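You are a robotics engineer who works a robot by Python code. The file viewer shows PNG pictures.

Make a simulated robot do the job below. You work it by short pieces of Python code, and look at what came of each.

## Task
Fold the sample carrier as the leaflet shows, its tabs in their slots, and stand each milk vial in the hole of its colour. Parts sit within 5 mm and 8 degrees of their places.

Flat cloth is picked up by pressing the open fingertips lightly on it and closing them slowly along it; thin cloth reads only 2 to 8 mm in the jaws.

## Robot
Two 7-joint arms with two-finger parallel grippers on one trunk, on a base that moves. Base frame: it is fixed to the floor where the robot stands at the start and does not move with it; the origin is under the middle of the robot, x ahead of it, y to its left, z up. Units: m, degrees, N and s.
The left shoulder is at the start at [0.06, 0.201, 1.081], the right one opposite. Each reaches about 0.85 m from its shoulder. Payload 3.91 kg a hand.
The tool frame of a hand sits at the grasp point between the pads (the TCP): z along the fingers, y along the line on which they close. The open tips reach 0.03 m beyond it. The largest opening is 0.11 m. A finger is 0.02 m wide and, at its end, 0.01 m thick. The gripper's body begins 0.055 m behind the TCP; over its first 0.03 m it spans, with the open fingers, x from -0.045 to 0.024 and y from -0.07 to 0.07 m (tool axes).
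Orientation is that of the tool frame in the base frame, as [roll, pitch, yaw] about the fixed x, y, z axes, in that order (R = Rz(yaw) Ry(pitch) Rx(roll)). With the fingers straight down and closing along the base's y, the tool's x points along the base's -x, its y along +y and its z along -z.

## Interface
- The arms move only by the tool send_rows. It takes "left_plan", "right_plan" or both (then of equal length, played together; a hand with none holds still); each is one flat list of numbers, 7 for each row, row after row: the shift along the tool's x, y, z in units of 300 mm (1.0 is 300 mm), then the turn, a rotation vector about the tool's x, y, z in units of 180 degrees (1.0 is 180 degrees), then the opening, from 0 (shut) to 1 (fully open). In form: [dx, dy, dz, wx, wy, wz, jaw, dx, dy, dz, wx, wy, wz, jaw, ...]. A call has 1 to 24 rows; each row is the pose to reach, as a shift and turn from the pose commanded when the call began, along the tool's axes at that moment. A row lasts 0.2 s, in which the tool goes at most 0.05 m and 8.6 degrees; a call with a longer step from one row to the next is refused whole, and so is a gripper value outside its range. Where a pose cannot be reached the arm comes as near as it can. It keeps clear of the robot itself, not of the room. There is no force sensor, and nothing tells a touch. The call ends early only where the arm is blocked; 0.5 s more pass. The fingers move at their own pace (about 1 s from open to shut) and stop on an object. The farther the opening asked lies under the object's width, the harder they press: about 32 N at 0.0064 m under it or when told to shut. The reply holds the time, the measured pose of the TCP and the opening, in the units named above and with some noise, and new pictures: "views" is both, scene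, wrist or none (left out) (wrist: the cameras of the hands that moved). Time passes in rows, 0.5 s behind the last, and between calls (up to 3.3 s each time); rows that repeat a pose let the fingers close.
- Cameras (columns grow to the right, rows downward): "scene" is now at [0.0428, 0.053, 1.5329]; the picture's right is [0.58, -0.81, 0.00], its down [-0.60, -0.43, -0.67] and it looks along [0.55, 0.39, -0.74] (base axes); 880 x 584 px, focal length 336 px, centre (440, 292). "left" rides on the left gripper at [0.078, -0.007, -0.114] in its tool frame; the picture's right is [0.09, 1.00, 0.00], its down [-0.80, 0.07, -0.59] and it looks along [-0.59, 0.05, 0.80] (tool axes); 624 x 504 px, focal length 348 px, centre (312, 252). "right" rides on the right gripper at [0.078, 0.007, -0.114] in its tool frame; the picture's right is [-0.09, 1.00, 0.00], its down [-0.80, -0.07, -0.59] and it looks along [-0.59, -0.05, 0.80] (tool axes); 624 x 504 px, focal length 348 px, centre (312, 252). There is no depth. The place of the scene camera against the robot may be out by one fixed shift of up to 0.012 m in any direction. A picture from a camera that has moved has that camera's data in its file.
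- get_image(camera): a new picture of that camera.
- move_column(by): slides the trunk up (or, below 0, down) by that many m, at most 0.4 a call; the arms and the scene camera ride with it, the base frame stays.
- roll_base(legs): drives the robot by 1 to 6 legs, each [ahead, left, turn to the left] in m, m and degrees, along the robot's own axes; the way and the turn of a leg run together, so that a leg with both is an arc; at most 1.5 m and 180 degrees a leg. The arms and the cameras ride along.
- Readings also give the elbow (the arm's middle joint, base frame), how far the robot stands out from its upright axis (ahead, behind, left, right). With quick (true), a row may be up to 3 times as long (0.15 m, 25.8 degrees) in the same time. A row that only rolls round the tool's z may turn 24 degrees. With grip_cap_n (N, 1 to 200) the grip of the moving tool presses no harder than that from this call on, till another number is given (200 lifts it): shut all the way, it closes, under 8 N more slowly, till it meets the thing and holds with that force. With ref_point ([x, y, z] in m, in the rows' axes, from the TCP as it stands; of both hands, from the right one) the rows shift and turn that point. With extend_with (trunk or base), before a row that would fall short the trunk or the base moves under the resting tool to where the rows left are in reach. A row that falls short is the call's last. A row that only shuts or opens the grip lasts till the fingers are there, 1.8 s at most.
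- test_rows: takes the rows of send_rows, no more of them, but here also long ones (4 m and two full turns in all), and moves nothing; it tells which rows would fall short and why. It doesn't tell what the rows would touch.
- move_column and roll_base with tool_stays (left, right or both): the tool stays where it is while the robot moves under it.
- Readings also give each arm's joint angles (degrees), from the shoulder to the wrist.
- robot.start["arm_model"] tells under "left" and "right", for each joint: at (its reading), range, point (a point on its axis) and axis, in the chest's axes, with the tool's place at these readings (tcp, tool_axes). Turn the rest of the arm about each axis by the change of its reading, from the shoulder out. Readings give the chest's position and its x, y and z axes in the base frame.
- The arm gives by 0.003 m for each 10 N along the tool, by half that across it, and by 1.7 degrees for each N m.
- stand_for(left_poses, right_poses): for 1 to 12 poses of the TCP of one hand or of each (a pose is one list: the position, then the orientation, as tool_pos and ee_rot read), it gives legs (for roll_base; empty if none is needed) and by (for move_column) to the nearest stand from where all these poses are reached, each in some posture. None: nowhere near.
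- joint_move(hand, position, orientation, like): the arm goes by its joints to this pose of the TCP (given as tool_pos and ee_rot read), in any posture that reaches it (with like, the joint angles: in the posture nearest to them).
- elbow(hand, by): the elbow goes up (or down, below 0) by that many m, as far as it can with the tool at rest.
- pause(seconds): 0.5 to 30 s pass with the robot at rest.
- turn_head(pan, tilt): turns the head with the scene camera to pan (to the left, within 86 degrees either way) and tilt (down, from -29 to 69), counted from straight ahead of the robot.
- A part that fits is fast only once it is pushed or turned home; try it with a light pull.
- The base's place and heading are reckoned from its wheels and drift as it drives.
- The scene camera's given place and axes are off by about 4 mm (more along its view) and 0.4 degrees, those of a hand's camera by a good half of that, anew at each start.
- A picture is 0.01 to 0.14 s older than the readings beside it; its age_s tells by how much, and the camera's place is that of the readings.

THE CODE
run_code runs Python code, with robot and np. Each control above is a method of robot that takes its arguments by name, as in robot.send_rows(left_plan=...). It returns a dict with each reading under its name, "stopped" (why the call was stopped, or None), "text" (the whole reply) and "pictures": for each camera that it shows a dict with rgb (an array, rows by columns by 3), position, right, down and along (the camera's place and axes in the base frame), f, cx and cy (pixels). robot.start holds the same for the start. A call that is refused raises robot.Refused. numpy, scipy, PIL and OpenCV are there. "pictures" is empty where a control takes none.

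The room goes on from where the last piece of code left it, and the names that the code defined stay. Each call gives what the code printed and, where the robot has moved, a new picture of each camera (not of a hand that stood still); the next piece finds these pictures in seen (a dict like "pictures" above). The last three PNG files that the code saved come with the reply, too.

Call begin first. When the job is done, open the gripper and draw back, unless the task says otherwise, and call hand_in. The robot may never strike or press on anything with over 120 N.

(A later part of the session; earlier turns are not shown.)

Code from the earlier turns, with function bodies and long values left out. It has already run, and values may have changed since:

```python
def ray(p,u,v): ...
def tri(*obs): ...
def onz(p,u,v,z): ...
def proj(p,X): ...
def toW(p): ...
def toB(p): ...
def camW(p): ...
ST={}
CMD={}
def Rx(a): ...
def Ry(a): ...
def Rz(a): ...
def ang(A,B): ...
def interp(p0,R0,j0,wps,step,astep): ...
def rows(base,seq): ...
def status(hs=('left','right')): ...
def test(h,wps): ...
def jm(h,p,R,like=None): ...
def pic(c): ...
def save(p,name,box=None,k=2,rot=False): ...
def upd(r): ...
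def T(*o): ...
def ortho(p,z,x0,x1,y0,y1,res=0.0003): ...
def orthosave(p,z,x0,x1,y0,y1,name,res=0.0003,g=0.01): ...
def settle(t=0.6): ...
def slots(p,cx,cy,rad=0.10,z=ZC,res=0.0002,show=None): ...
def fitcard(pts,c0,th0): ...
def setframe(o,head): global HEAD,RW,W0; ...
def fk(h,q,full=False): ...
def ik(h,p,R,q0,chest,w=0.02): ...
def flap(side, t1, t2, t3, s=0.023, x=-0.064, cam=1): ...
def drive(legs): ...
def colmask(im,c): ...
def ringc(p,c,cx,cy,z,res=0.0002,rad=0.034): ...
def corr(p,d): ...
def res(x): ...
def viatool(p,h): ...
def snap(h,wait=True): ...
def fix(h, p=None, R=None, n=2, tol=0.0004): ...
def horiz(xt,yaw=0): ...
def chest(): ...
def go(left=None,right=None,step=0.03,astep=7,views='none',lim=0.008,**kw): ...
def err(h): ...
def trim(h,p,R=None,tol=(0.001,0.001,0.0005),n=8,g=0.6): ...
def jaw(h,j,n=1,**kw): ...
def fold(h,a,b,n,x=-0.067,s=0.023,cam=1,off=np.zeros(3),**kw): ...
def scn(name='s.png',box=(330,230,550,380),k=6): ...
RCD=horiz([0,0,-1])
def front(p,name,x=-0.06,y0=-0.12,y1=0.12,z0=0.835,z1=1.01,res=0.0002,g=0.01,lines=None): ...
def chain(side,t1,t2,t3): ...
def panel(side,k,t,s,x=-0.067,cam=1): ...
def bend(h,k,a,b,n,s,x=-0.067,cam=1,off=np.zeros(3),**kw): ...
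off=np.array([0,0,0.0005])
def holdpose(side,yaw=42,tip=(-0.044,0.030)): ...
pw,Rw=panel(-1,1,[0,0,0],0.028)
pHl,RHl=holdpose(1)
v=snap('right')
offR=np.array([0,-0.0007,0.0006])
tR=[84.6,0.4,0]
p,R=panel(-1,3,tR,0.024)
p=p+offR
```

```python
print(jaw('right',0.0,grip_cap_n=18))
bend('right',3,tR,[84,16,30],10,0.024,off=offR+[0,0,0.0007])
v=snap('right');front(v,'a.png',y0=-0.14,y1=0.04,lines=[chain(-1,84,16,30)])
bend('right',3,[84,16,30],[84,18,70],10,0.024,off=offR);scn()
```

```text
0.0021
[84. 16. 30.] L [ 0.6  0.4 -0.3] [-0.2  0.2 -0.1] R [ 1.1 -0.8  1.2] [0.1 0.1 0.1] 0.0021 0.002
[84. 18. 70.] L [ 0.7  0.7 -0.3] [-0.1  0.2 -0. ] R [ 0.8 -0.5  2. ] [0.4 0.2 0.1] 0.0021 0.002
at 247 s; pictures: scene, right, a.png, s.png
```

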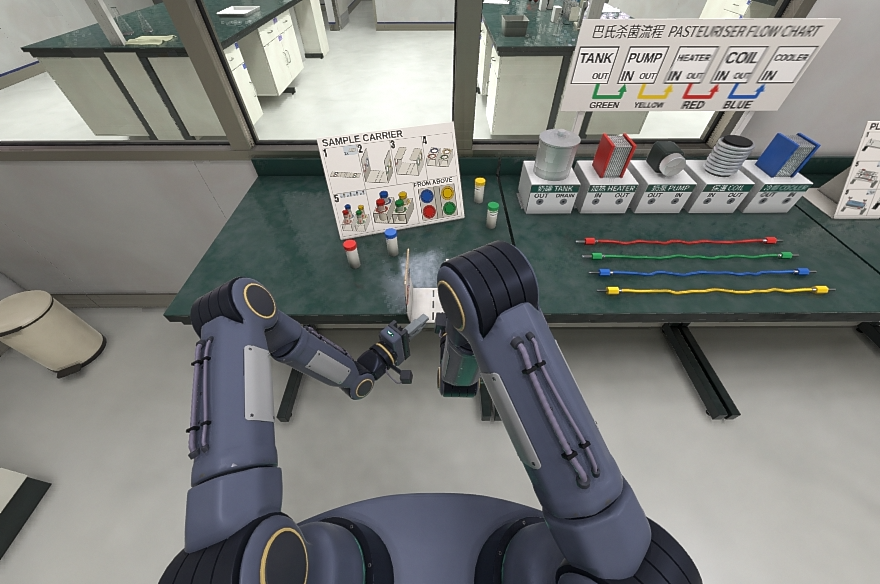

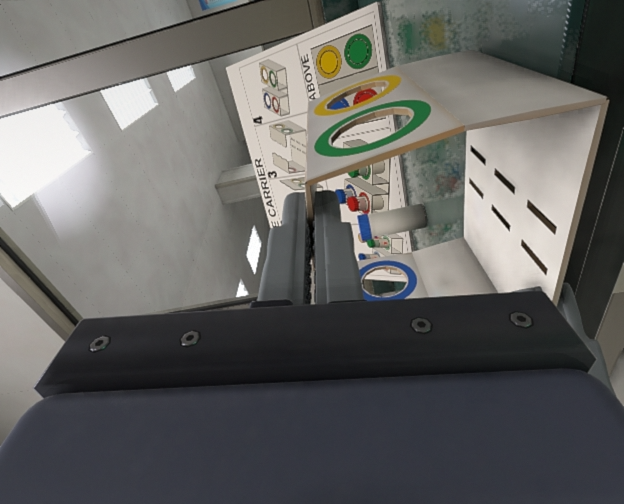

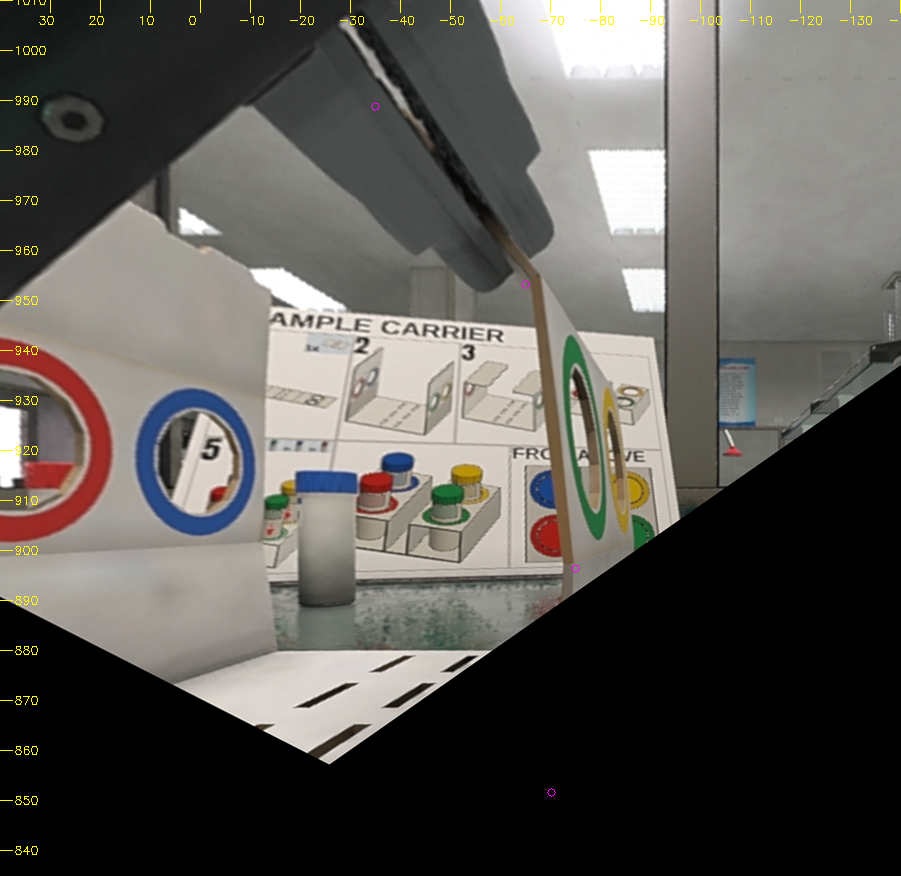

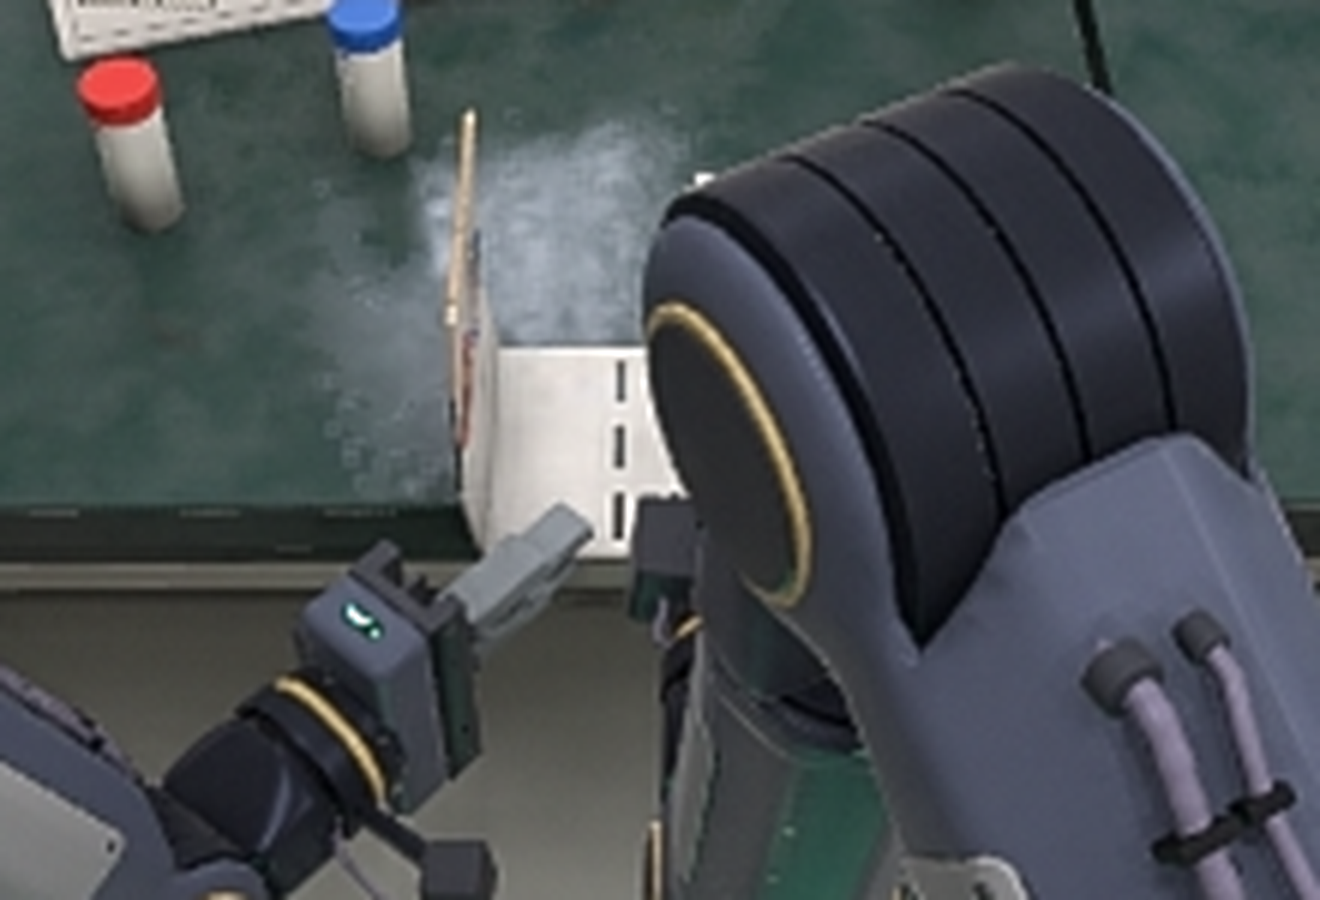

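```python
offR=np.array([0,0,0.0])
bend('right',3,[84,18,70],[84,18,106],10,0.024,off=offR);status(['right'])
v=snap('right');front(v,'a.png',y0=-0.12,y1=0.06,lines=[chain(-1,84,18,106)])
bend('right',3,[84,18,106],[84,10,70],10,0.024,off=offR+[0,0,0.0005])
jaw('right',0.3)
go(right=(CMD['right'][0]+[-0.07,0,0],None),step=0.015)
go(right=([-0.15,-0.06,0.92],RCD,1.0))
v=snap('right');front(v,'b.png',y0=-0.14,y1=0.12,lines=[chain(1,83,8,2),chain(-1,84,10,70)])
```

```text
[ 84.  18. 106.] L [ 0.7  0.7 -0.4] [ 0.   0.1 -0. ] R [-0.   0.4  0.7] [-0.1  0.1  0.1] 0.0021 0.002
right p [-0.067  -0.0414  0.9422] z [ 1.     0.002 -0.002] y [-0.    -0.471 -0.882] open 0.002 q [-46.4, 76.0, -31.0, 111.6, 33.1, -76.6, -110.6] elb [-0.345 -0.002  1.243]
[84. 10. 70.] L [ 0.5  0.9 -0.3] [-0.1  0.2 -0.1] R [ 0.3 -1.3  1.3] [ 0.1 -0.  -0. ] 0.0021 0.002
at 258 s; pictures: scene, right, a.png, b.png
```

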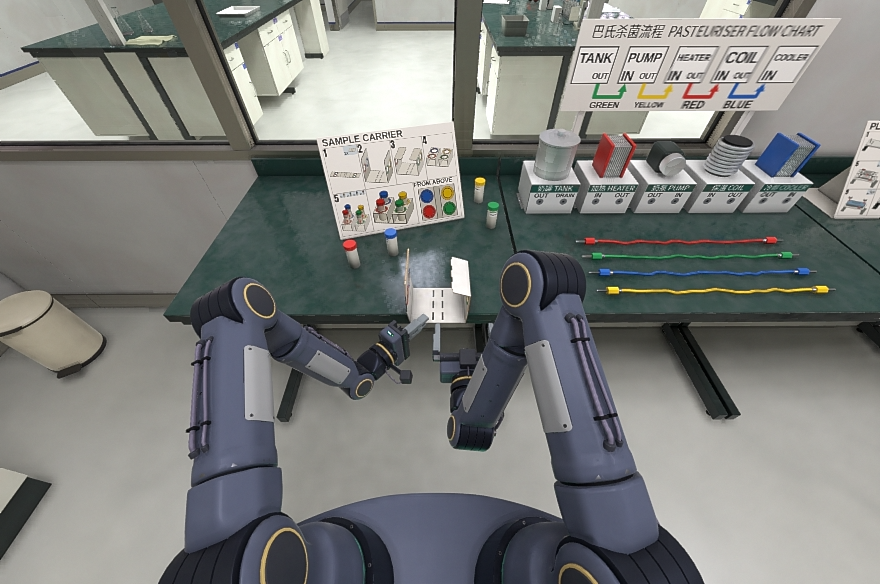

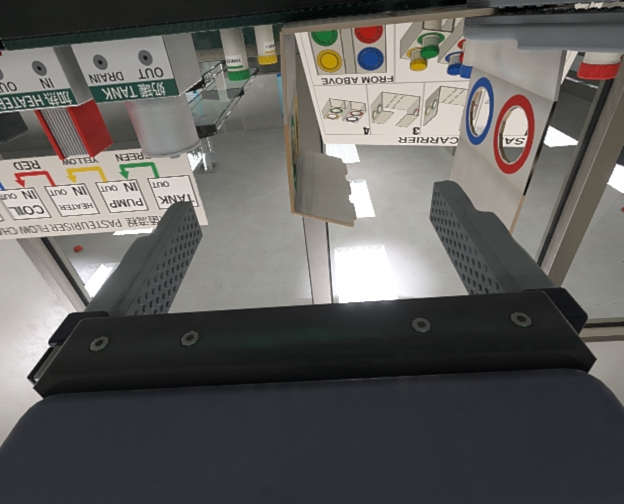

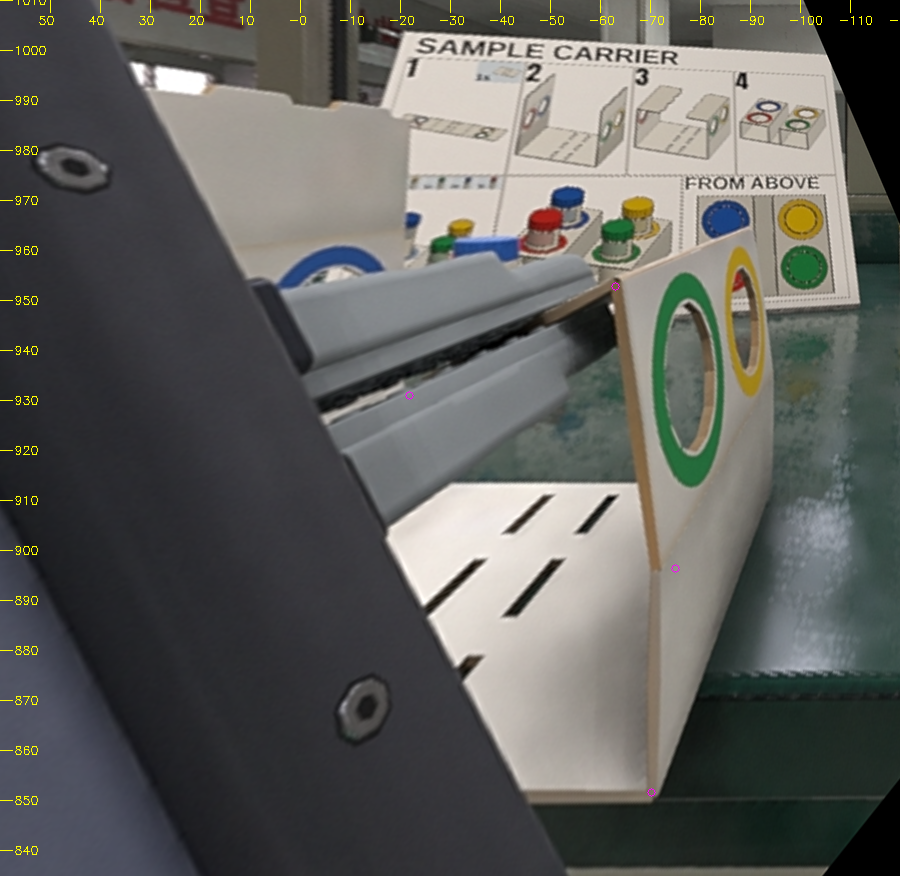

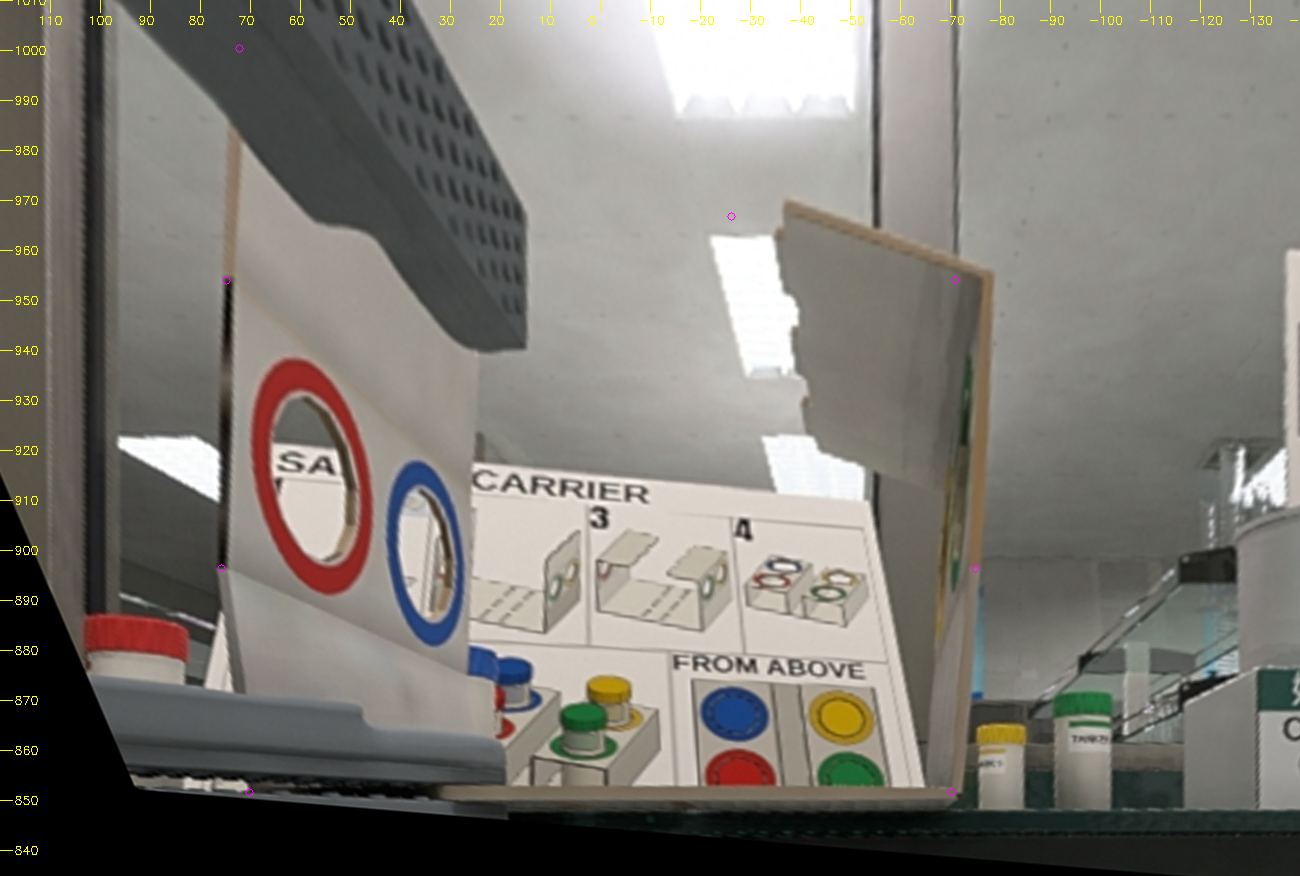

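```python
pHr,RHr=holdpose(-1)
jaw('left',0.3);go(left=(CMD['left'][0]+[-0.055,0.025,0],None),step=0.015)
tL=[83.5,7.5,2]
p,R=panel(1,3,tL,0.024,x=-0.069);print(p)
go(left=[([-0.15,0.13,0.90],RCD,0.3),(p+[-0.06,0,0],R,0.22)],right=[([-0.15,-0.12,0.88],RCD,0.25),(pHr+[-0.05,-0.02,0],RHr)])
go(right=(pHr,RHr),step=0.012);trim('right',pHr,RHr)
print(jaw('right',0.0,grip_cap_n=25))
go(left=(p,R),step=0.012);trim('left',p,R,tol=(0.001,0.0008,0.0008))
test('left',[panel(1,3,t,0.024,x=-0.069) for t in([86,14,30],[86,14,70],[86,14,105],[86,40,95],[88,65,92],[89,80,90],[90,90,90])])
status()
```

```text
[-0.069   0.0731  0.978 ]
trim right 3 [ 0.1  0.1 -0.3] 0.42
0.002
trim left 2 [-0.7  0.6 -0.8] 0.06
every row is in reach
left p [-0.0697  0.0737  0.9772] z [ 1.     0.001 -0.   ] y [-0.001  0.999  0.052] open 0.024 q [-15.3, 60.7, 1.0, 116.7, 16.0, -87.9, -24.4] elb [-0.29   0.188  1.271]
right p [-0.0657 -0.051   0.8521] z [0.739 0.674 0.   ] y [ 0.001 -0.001  1.   ] open 0.002 q [13.9, 74.9, 3.1, 98.8, -55.0, -70.4, 78.5] elb [-0.255 -0.303  1.143]
at 273 s; pictures: scene, right, left
```

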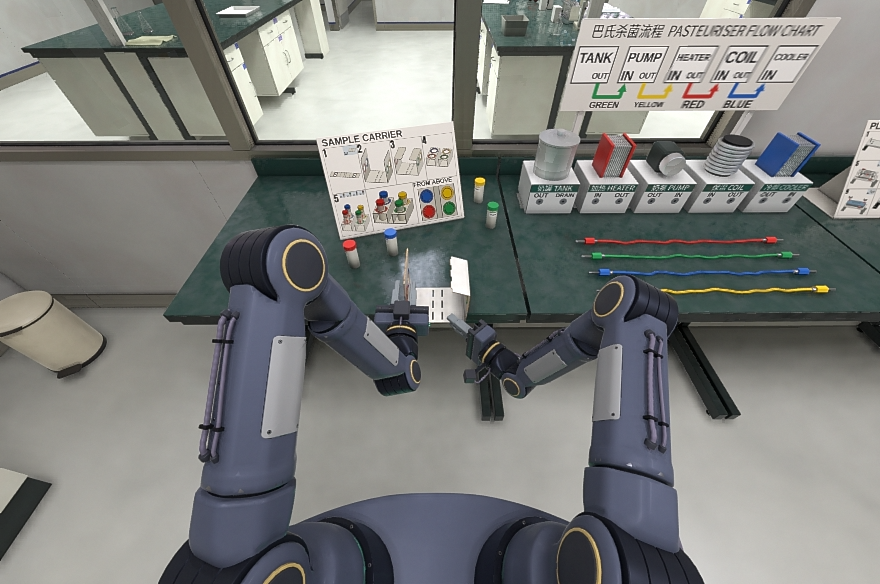

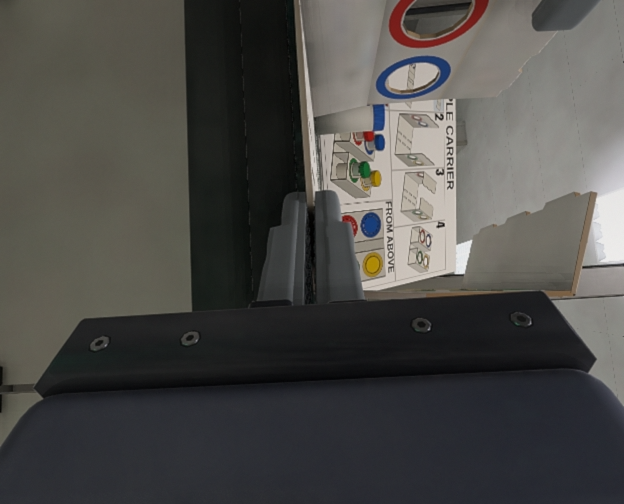

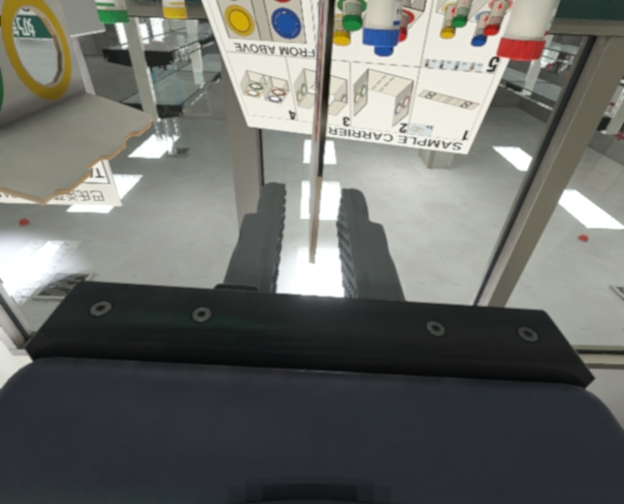

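```python
print(jaw('left',0.0,grip_cap_n=20))
XL=-0.0697
bend('left',3,tL,[84,18,35],10,0.0232,x=XL)
bend('left',3,[84,18,35],[84,20,104],16,0.0232,x=XL)
bend('left',3,[84,20,104],[86,45,95],10,0.0232,x=XL)
bend('left',3,[86,45,95],[88,70,92],10,0.0232,x=XL)
status()
```

```text
0.002
[84. 18. 35.] L [ 1.9 -0.7 -1. ] [-0.2 -0.1 -0.2] R [2.2 0.3 1.4] [-0.  0. -0.] 0.0021 0.002
[ 84.  20. 104.] L [ 0.3 -0.6  0.1] [ 0.1 -0.  -0. ] R [2.  0.1 1.3] [ 0.  -0.   0.1] 0.0022 0.002
[86. 45. 95.] L [ 0.1 -1.3  1.8] [ 0.1 -0.3 -0.3] R [2.  0.3 1.4] [-0.1  0.1 -0. ] 0.002 0.002
[88. 70. 92.] L [0.8 0.7 0.5] [-0.1 -0.1 -0.1] R [1.9 0.2 1.4] [-0.1  0.1 -0. ] 0.002 0.002
left p [-0.0689  0.0112  0.8969] z [ 1.    -0.002  0.001] y [-0.003 -0.939  0.344] open 0.002 q [-55.2, 89.6, -35.9, 104.0, 44.7, -70.8, -146.5] elb [-0.382 -0.055  1.184]
right p [-0.0655 -0.0509  0.8521] z [ 0.74   0.672 -0.003] y [0.003 0.002 1.   ] open 0.002 q [13.8, 74.9, 3.1, 98.7, -54.8, -70.4, 78.4] elb [-0.256 -0.3    1.142]
at 285 s; pictures: scene, left
```

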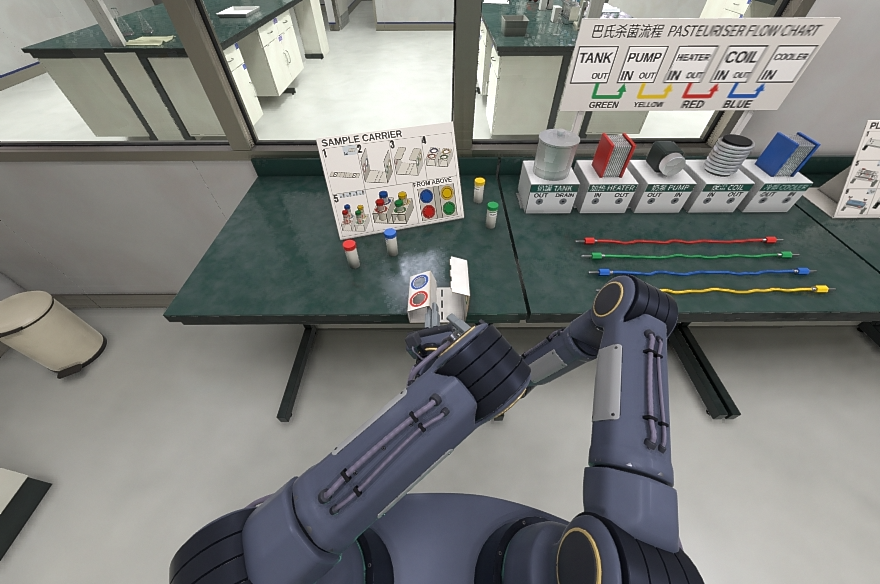

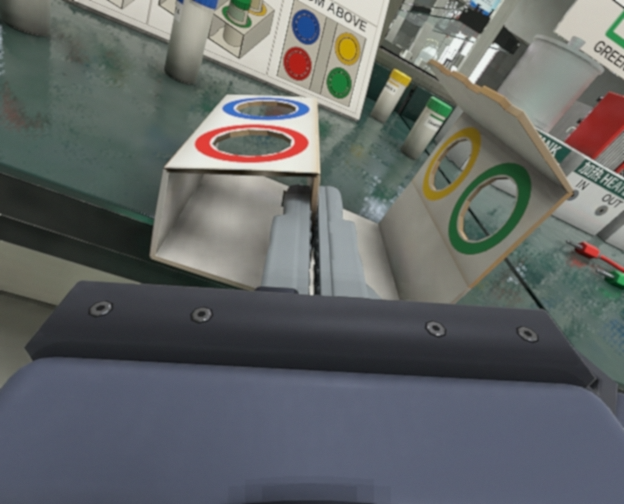

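```python
pF,RF=panel(1,3,[90,90,90],0.0232,x=XL);print(pF)
go(left=(pF+[0,0,0.009],RF),step=0.004,astep=2.5)
trim('left',pF+[0,0,0.009],RF,tol=(0.0015,0.0005,0.001))
vl=snap('left');vr=snap('right');status()
front(vl,'a.png',y0=-0.08,y1=0.10,z1=0.94,res=0.00015,lines=[chain(1,90,90,90),chain(-1,84,3,73)])
save(vr,'b.png',box=(250,0,450,200),k=6)
front(vr,'c.png',y0=-0.05,y1=0.08,z0=0.84,z1=0.92,res=0.0001,lines=[chain(1,90,90,90)])
```

```text
[-0.0697  0.0126  0.8735]
trim left 0 [-0.1  0.4  0.7] 0.18
left p [-0.0698  0.0131  0.8833] z [ 1.    -0.003 -0.001] y [-0.003 -1.     0.001] open 0.002 q [-60.2, 96.2, -41.8, 102.9, 48.6, -65.6, -160.1] elb [-0.407 -0.083  1.152]
right p [-0.0657 -0.0512  0.8521] z [ 0.739  0.674 -0.002] y [ 0.002 -0.     1.   ] open 0.002 q [13.8, 74.8, 3.1, 98.8, -54.9, -70.3, 78.5] elb [-0.257 -0.302  1.141]
at 288 s; pictures: scene, left, a.png, b.png, c.png
```

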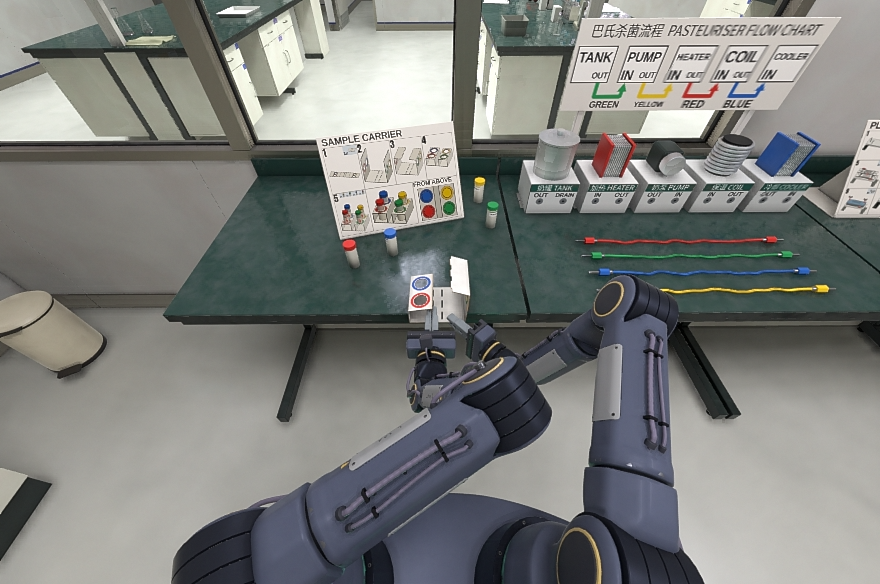

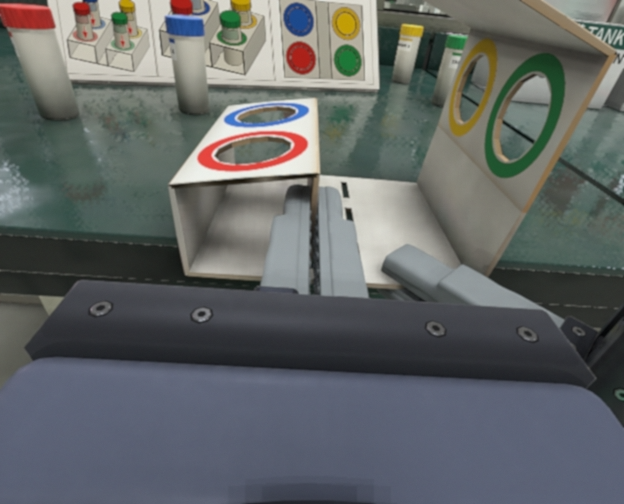

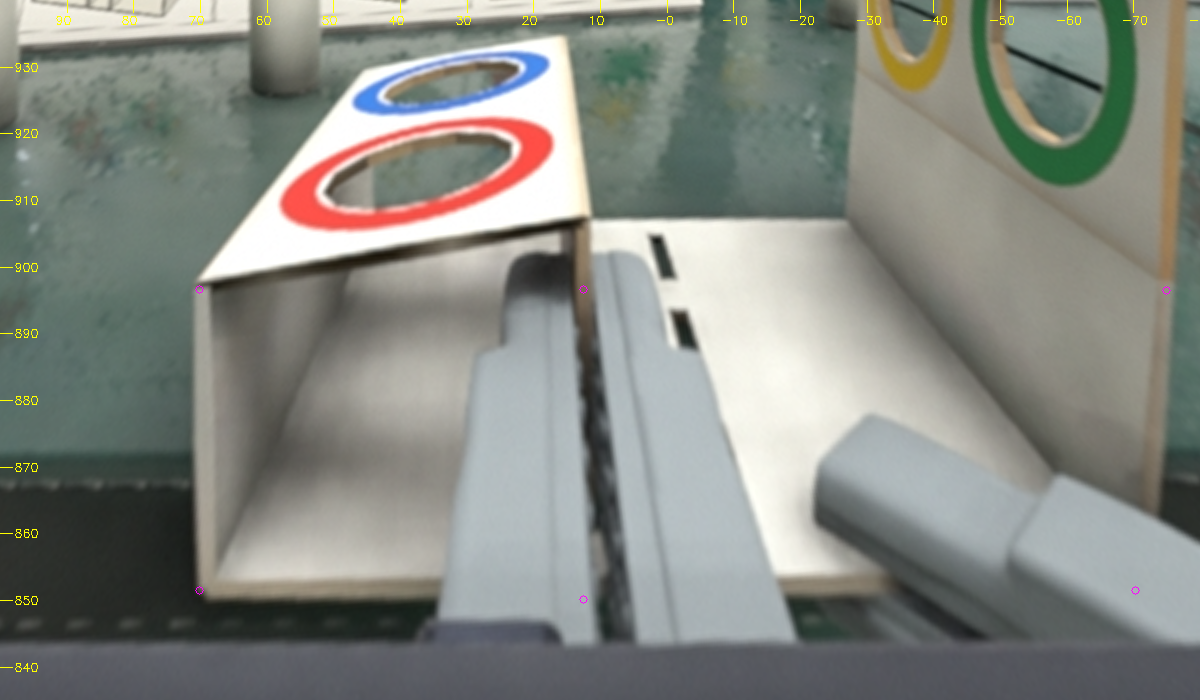

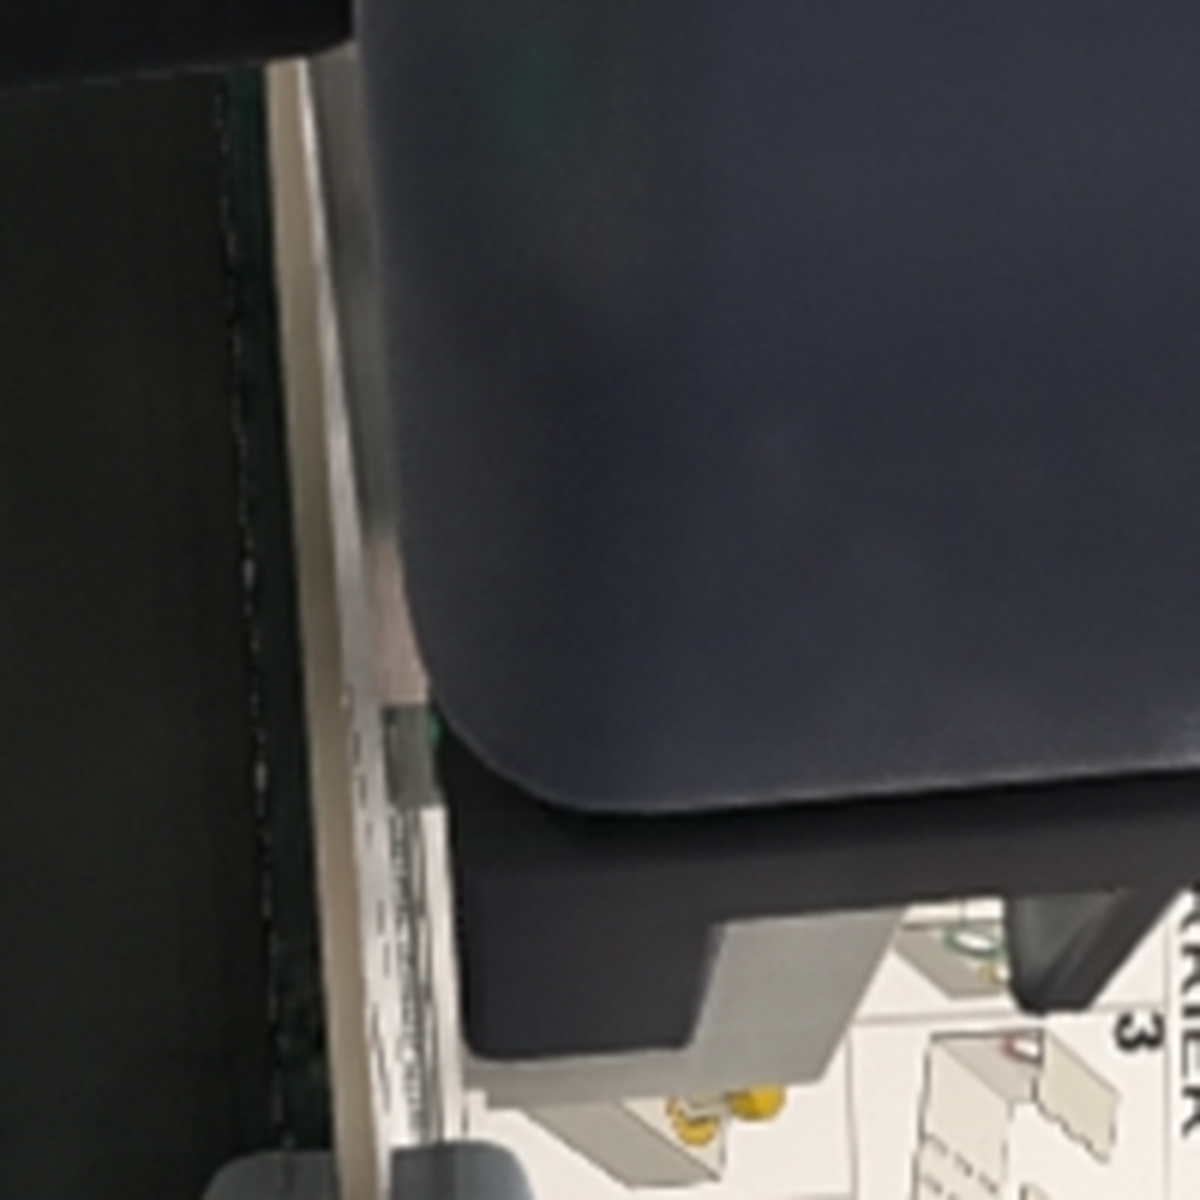

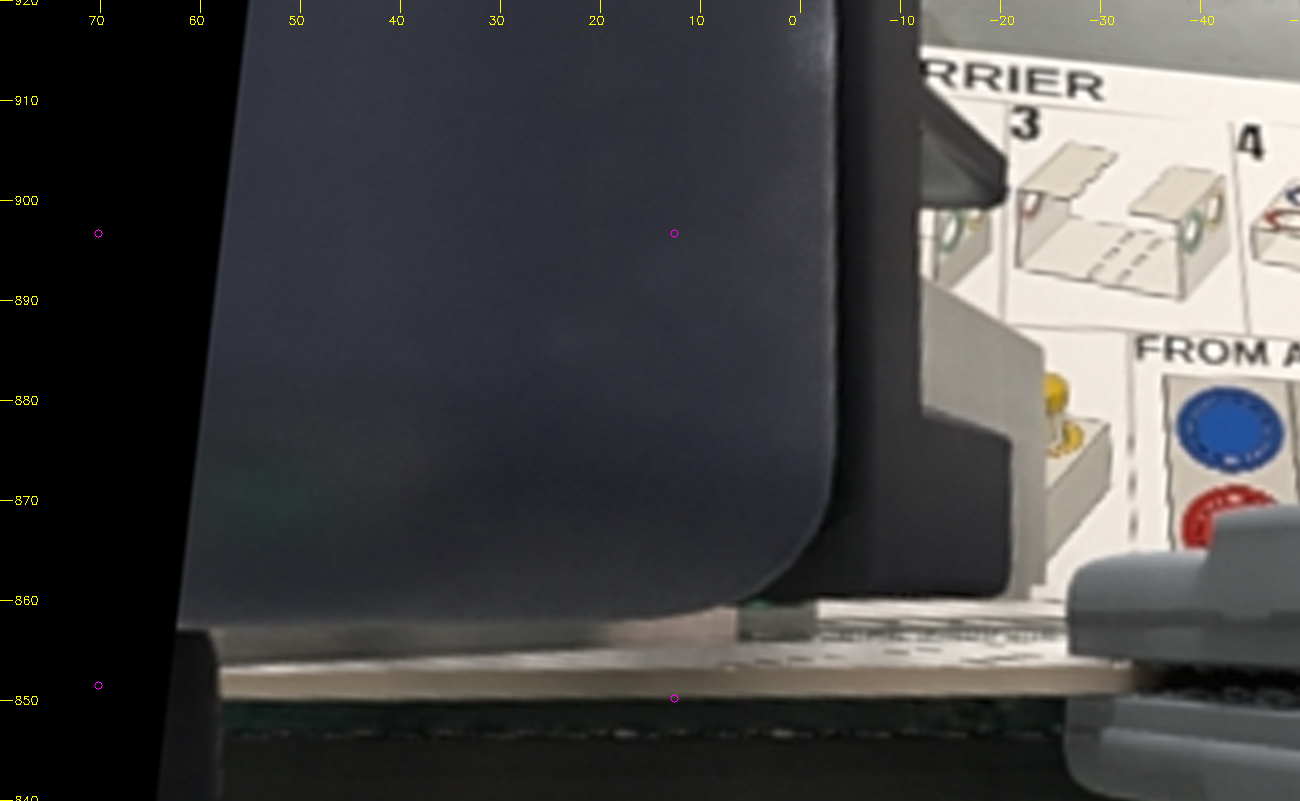

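```python
orthosave(vl,0.853,-0.07,0.07,-0.08,0.08,'a.png',res=0.00013)
```

```text
at 288 s; pictures: a.png
```

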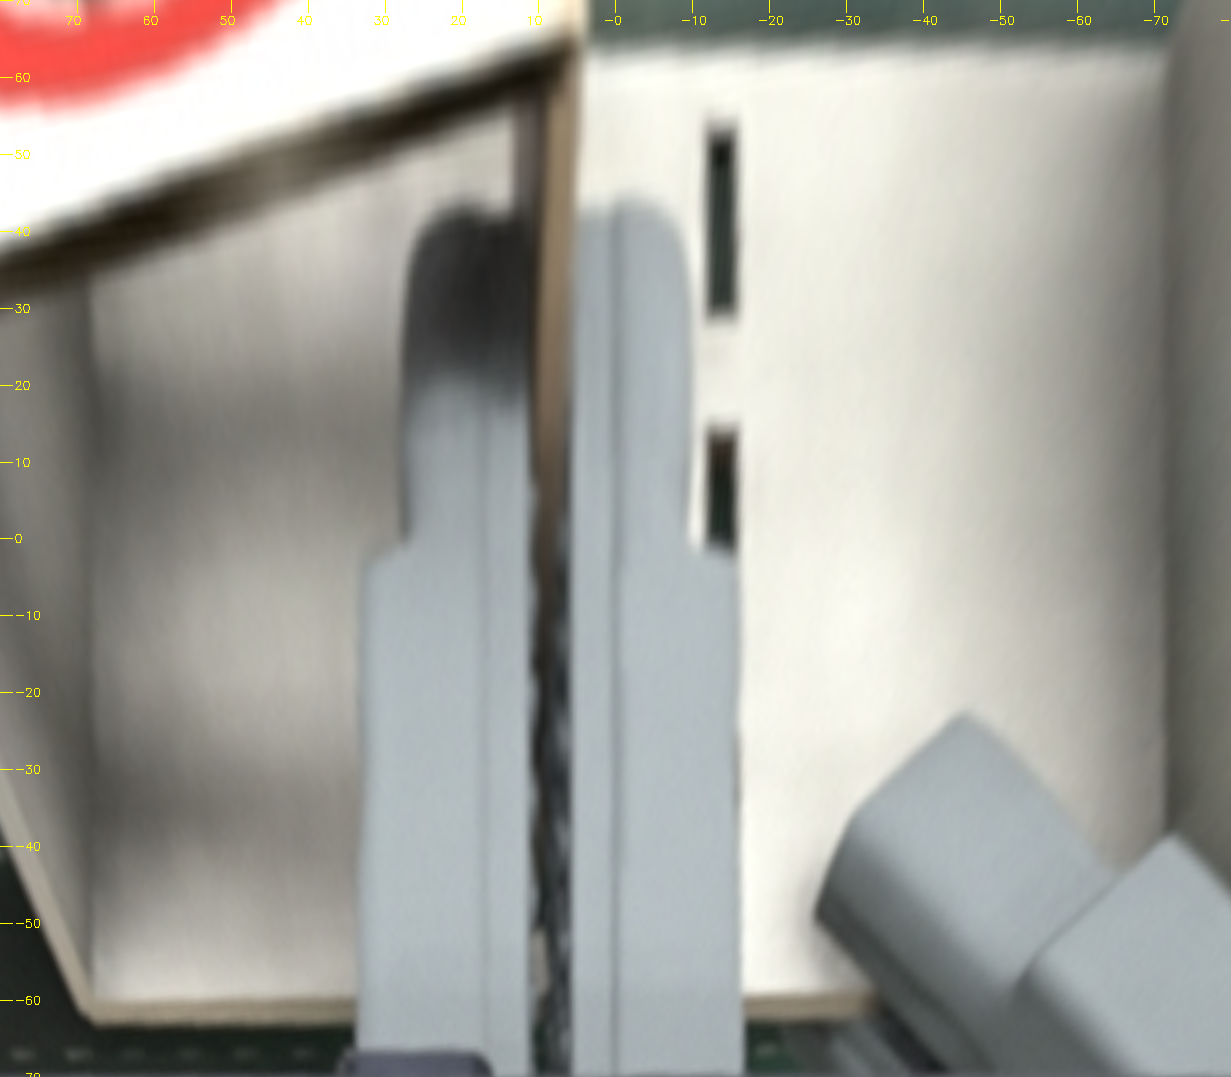

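```python
pT=np.array([XL,0.0111,0.8735])
go(left=(pT+[0,0,0.0055],RF),step=0.002)
trim('left',pT+[0,0,0.0050],RF,tol=(0.0015,0.0004,0.001))
for i in range(6):
    e=ST['left'][0][1]-pT[1]
    go(left=(CMD['left'][0]+[0,-0.4*e,-0.0011],None))
    print((ST['left'][0]*1000).round(1),*err('left'),'R',(ST['right'][0]*1000).round(1))
vl=snap('left')
front(vl,'a.png',y0=-0.08,y1=0.10,z1=0.94,res=0.00015,lines=[chain(1,90,90,90)-[0.0015,0]])
```

```text
trim left 5 [-0.1 -0.3  0.4] 0.25
[-69.   10.  878.4] [ 1.6 -0.6  0.1] [0.  0.3 0.3] R [-66.8 -50.8 853.4]
[-71.   10.  877.6] [-0.4 -1.1  0.4] [0.  0.2 0.1] R [-66.9 -50.8 853.4]
[-69.4  11.5 876.4] [1.2 0.  0.3] [0.1 0.3 0.2] R [-66.9 -50.7 853.4]
[-70.5  10.5 876. ] [ 0.1 -0.9  1. ] [0.1 0.3 0.2] R [-66.9 -50.7 853.4]
[-70.6  10.4 875.7] [ 0.1 -1.2  1.8] [-0.1  0.2  0.3] R [-66.8 -50.8 853.3]
[-69.4  10.9 875.3] [ 1.2 -1.   2.5] [-0.2 -0.1 -0. ] R [-67.1 -50.6 853.2]
at 294 s; pictures: scene, left, a.png
```

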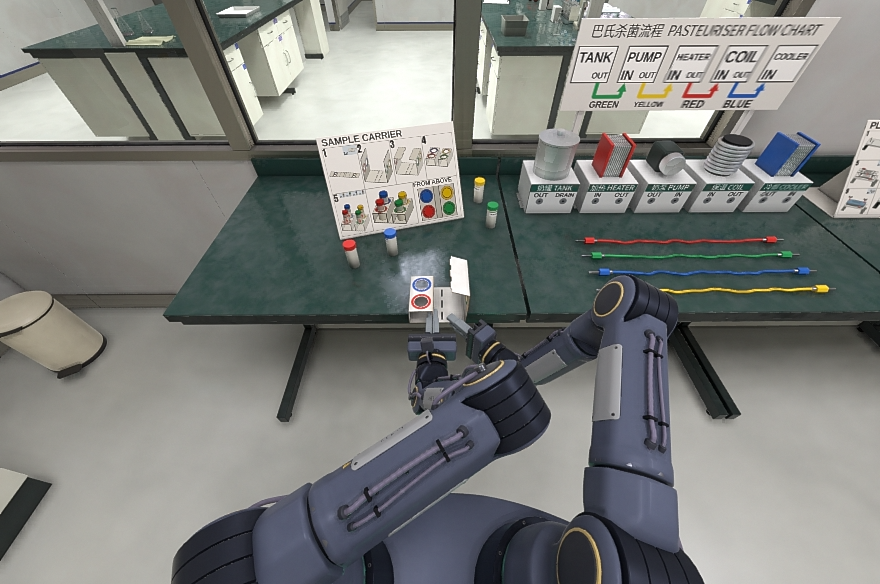

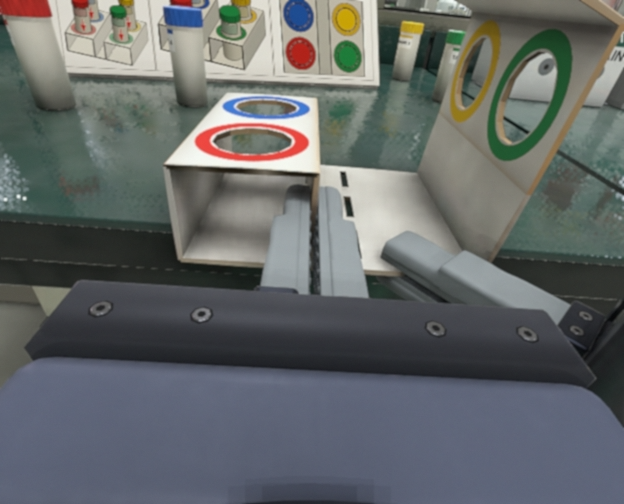

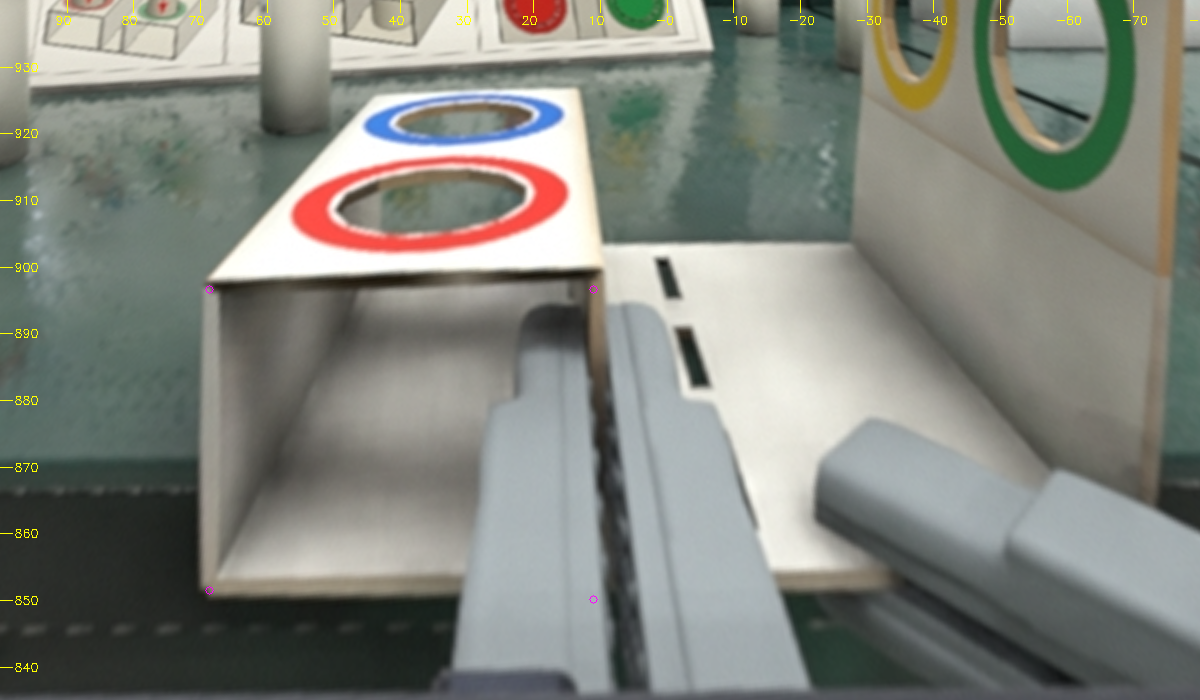

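```python
orthosave(vl,0.8535,-0.07,0.07,-0.08,0.08,'a.png',res=0.00013)
orthosave(vl,0.899,-0.07,0.07,-0.02,0.08,'b.png',res=0.00013)
vr=snap('right');front(vr,'c.png',y0=-0.05,y1=0.08,z0=0.84,z1=0.88,res=0.0001)
```

```text
at 295 s; pictures: scene, a.png, b.png, c.png
```

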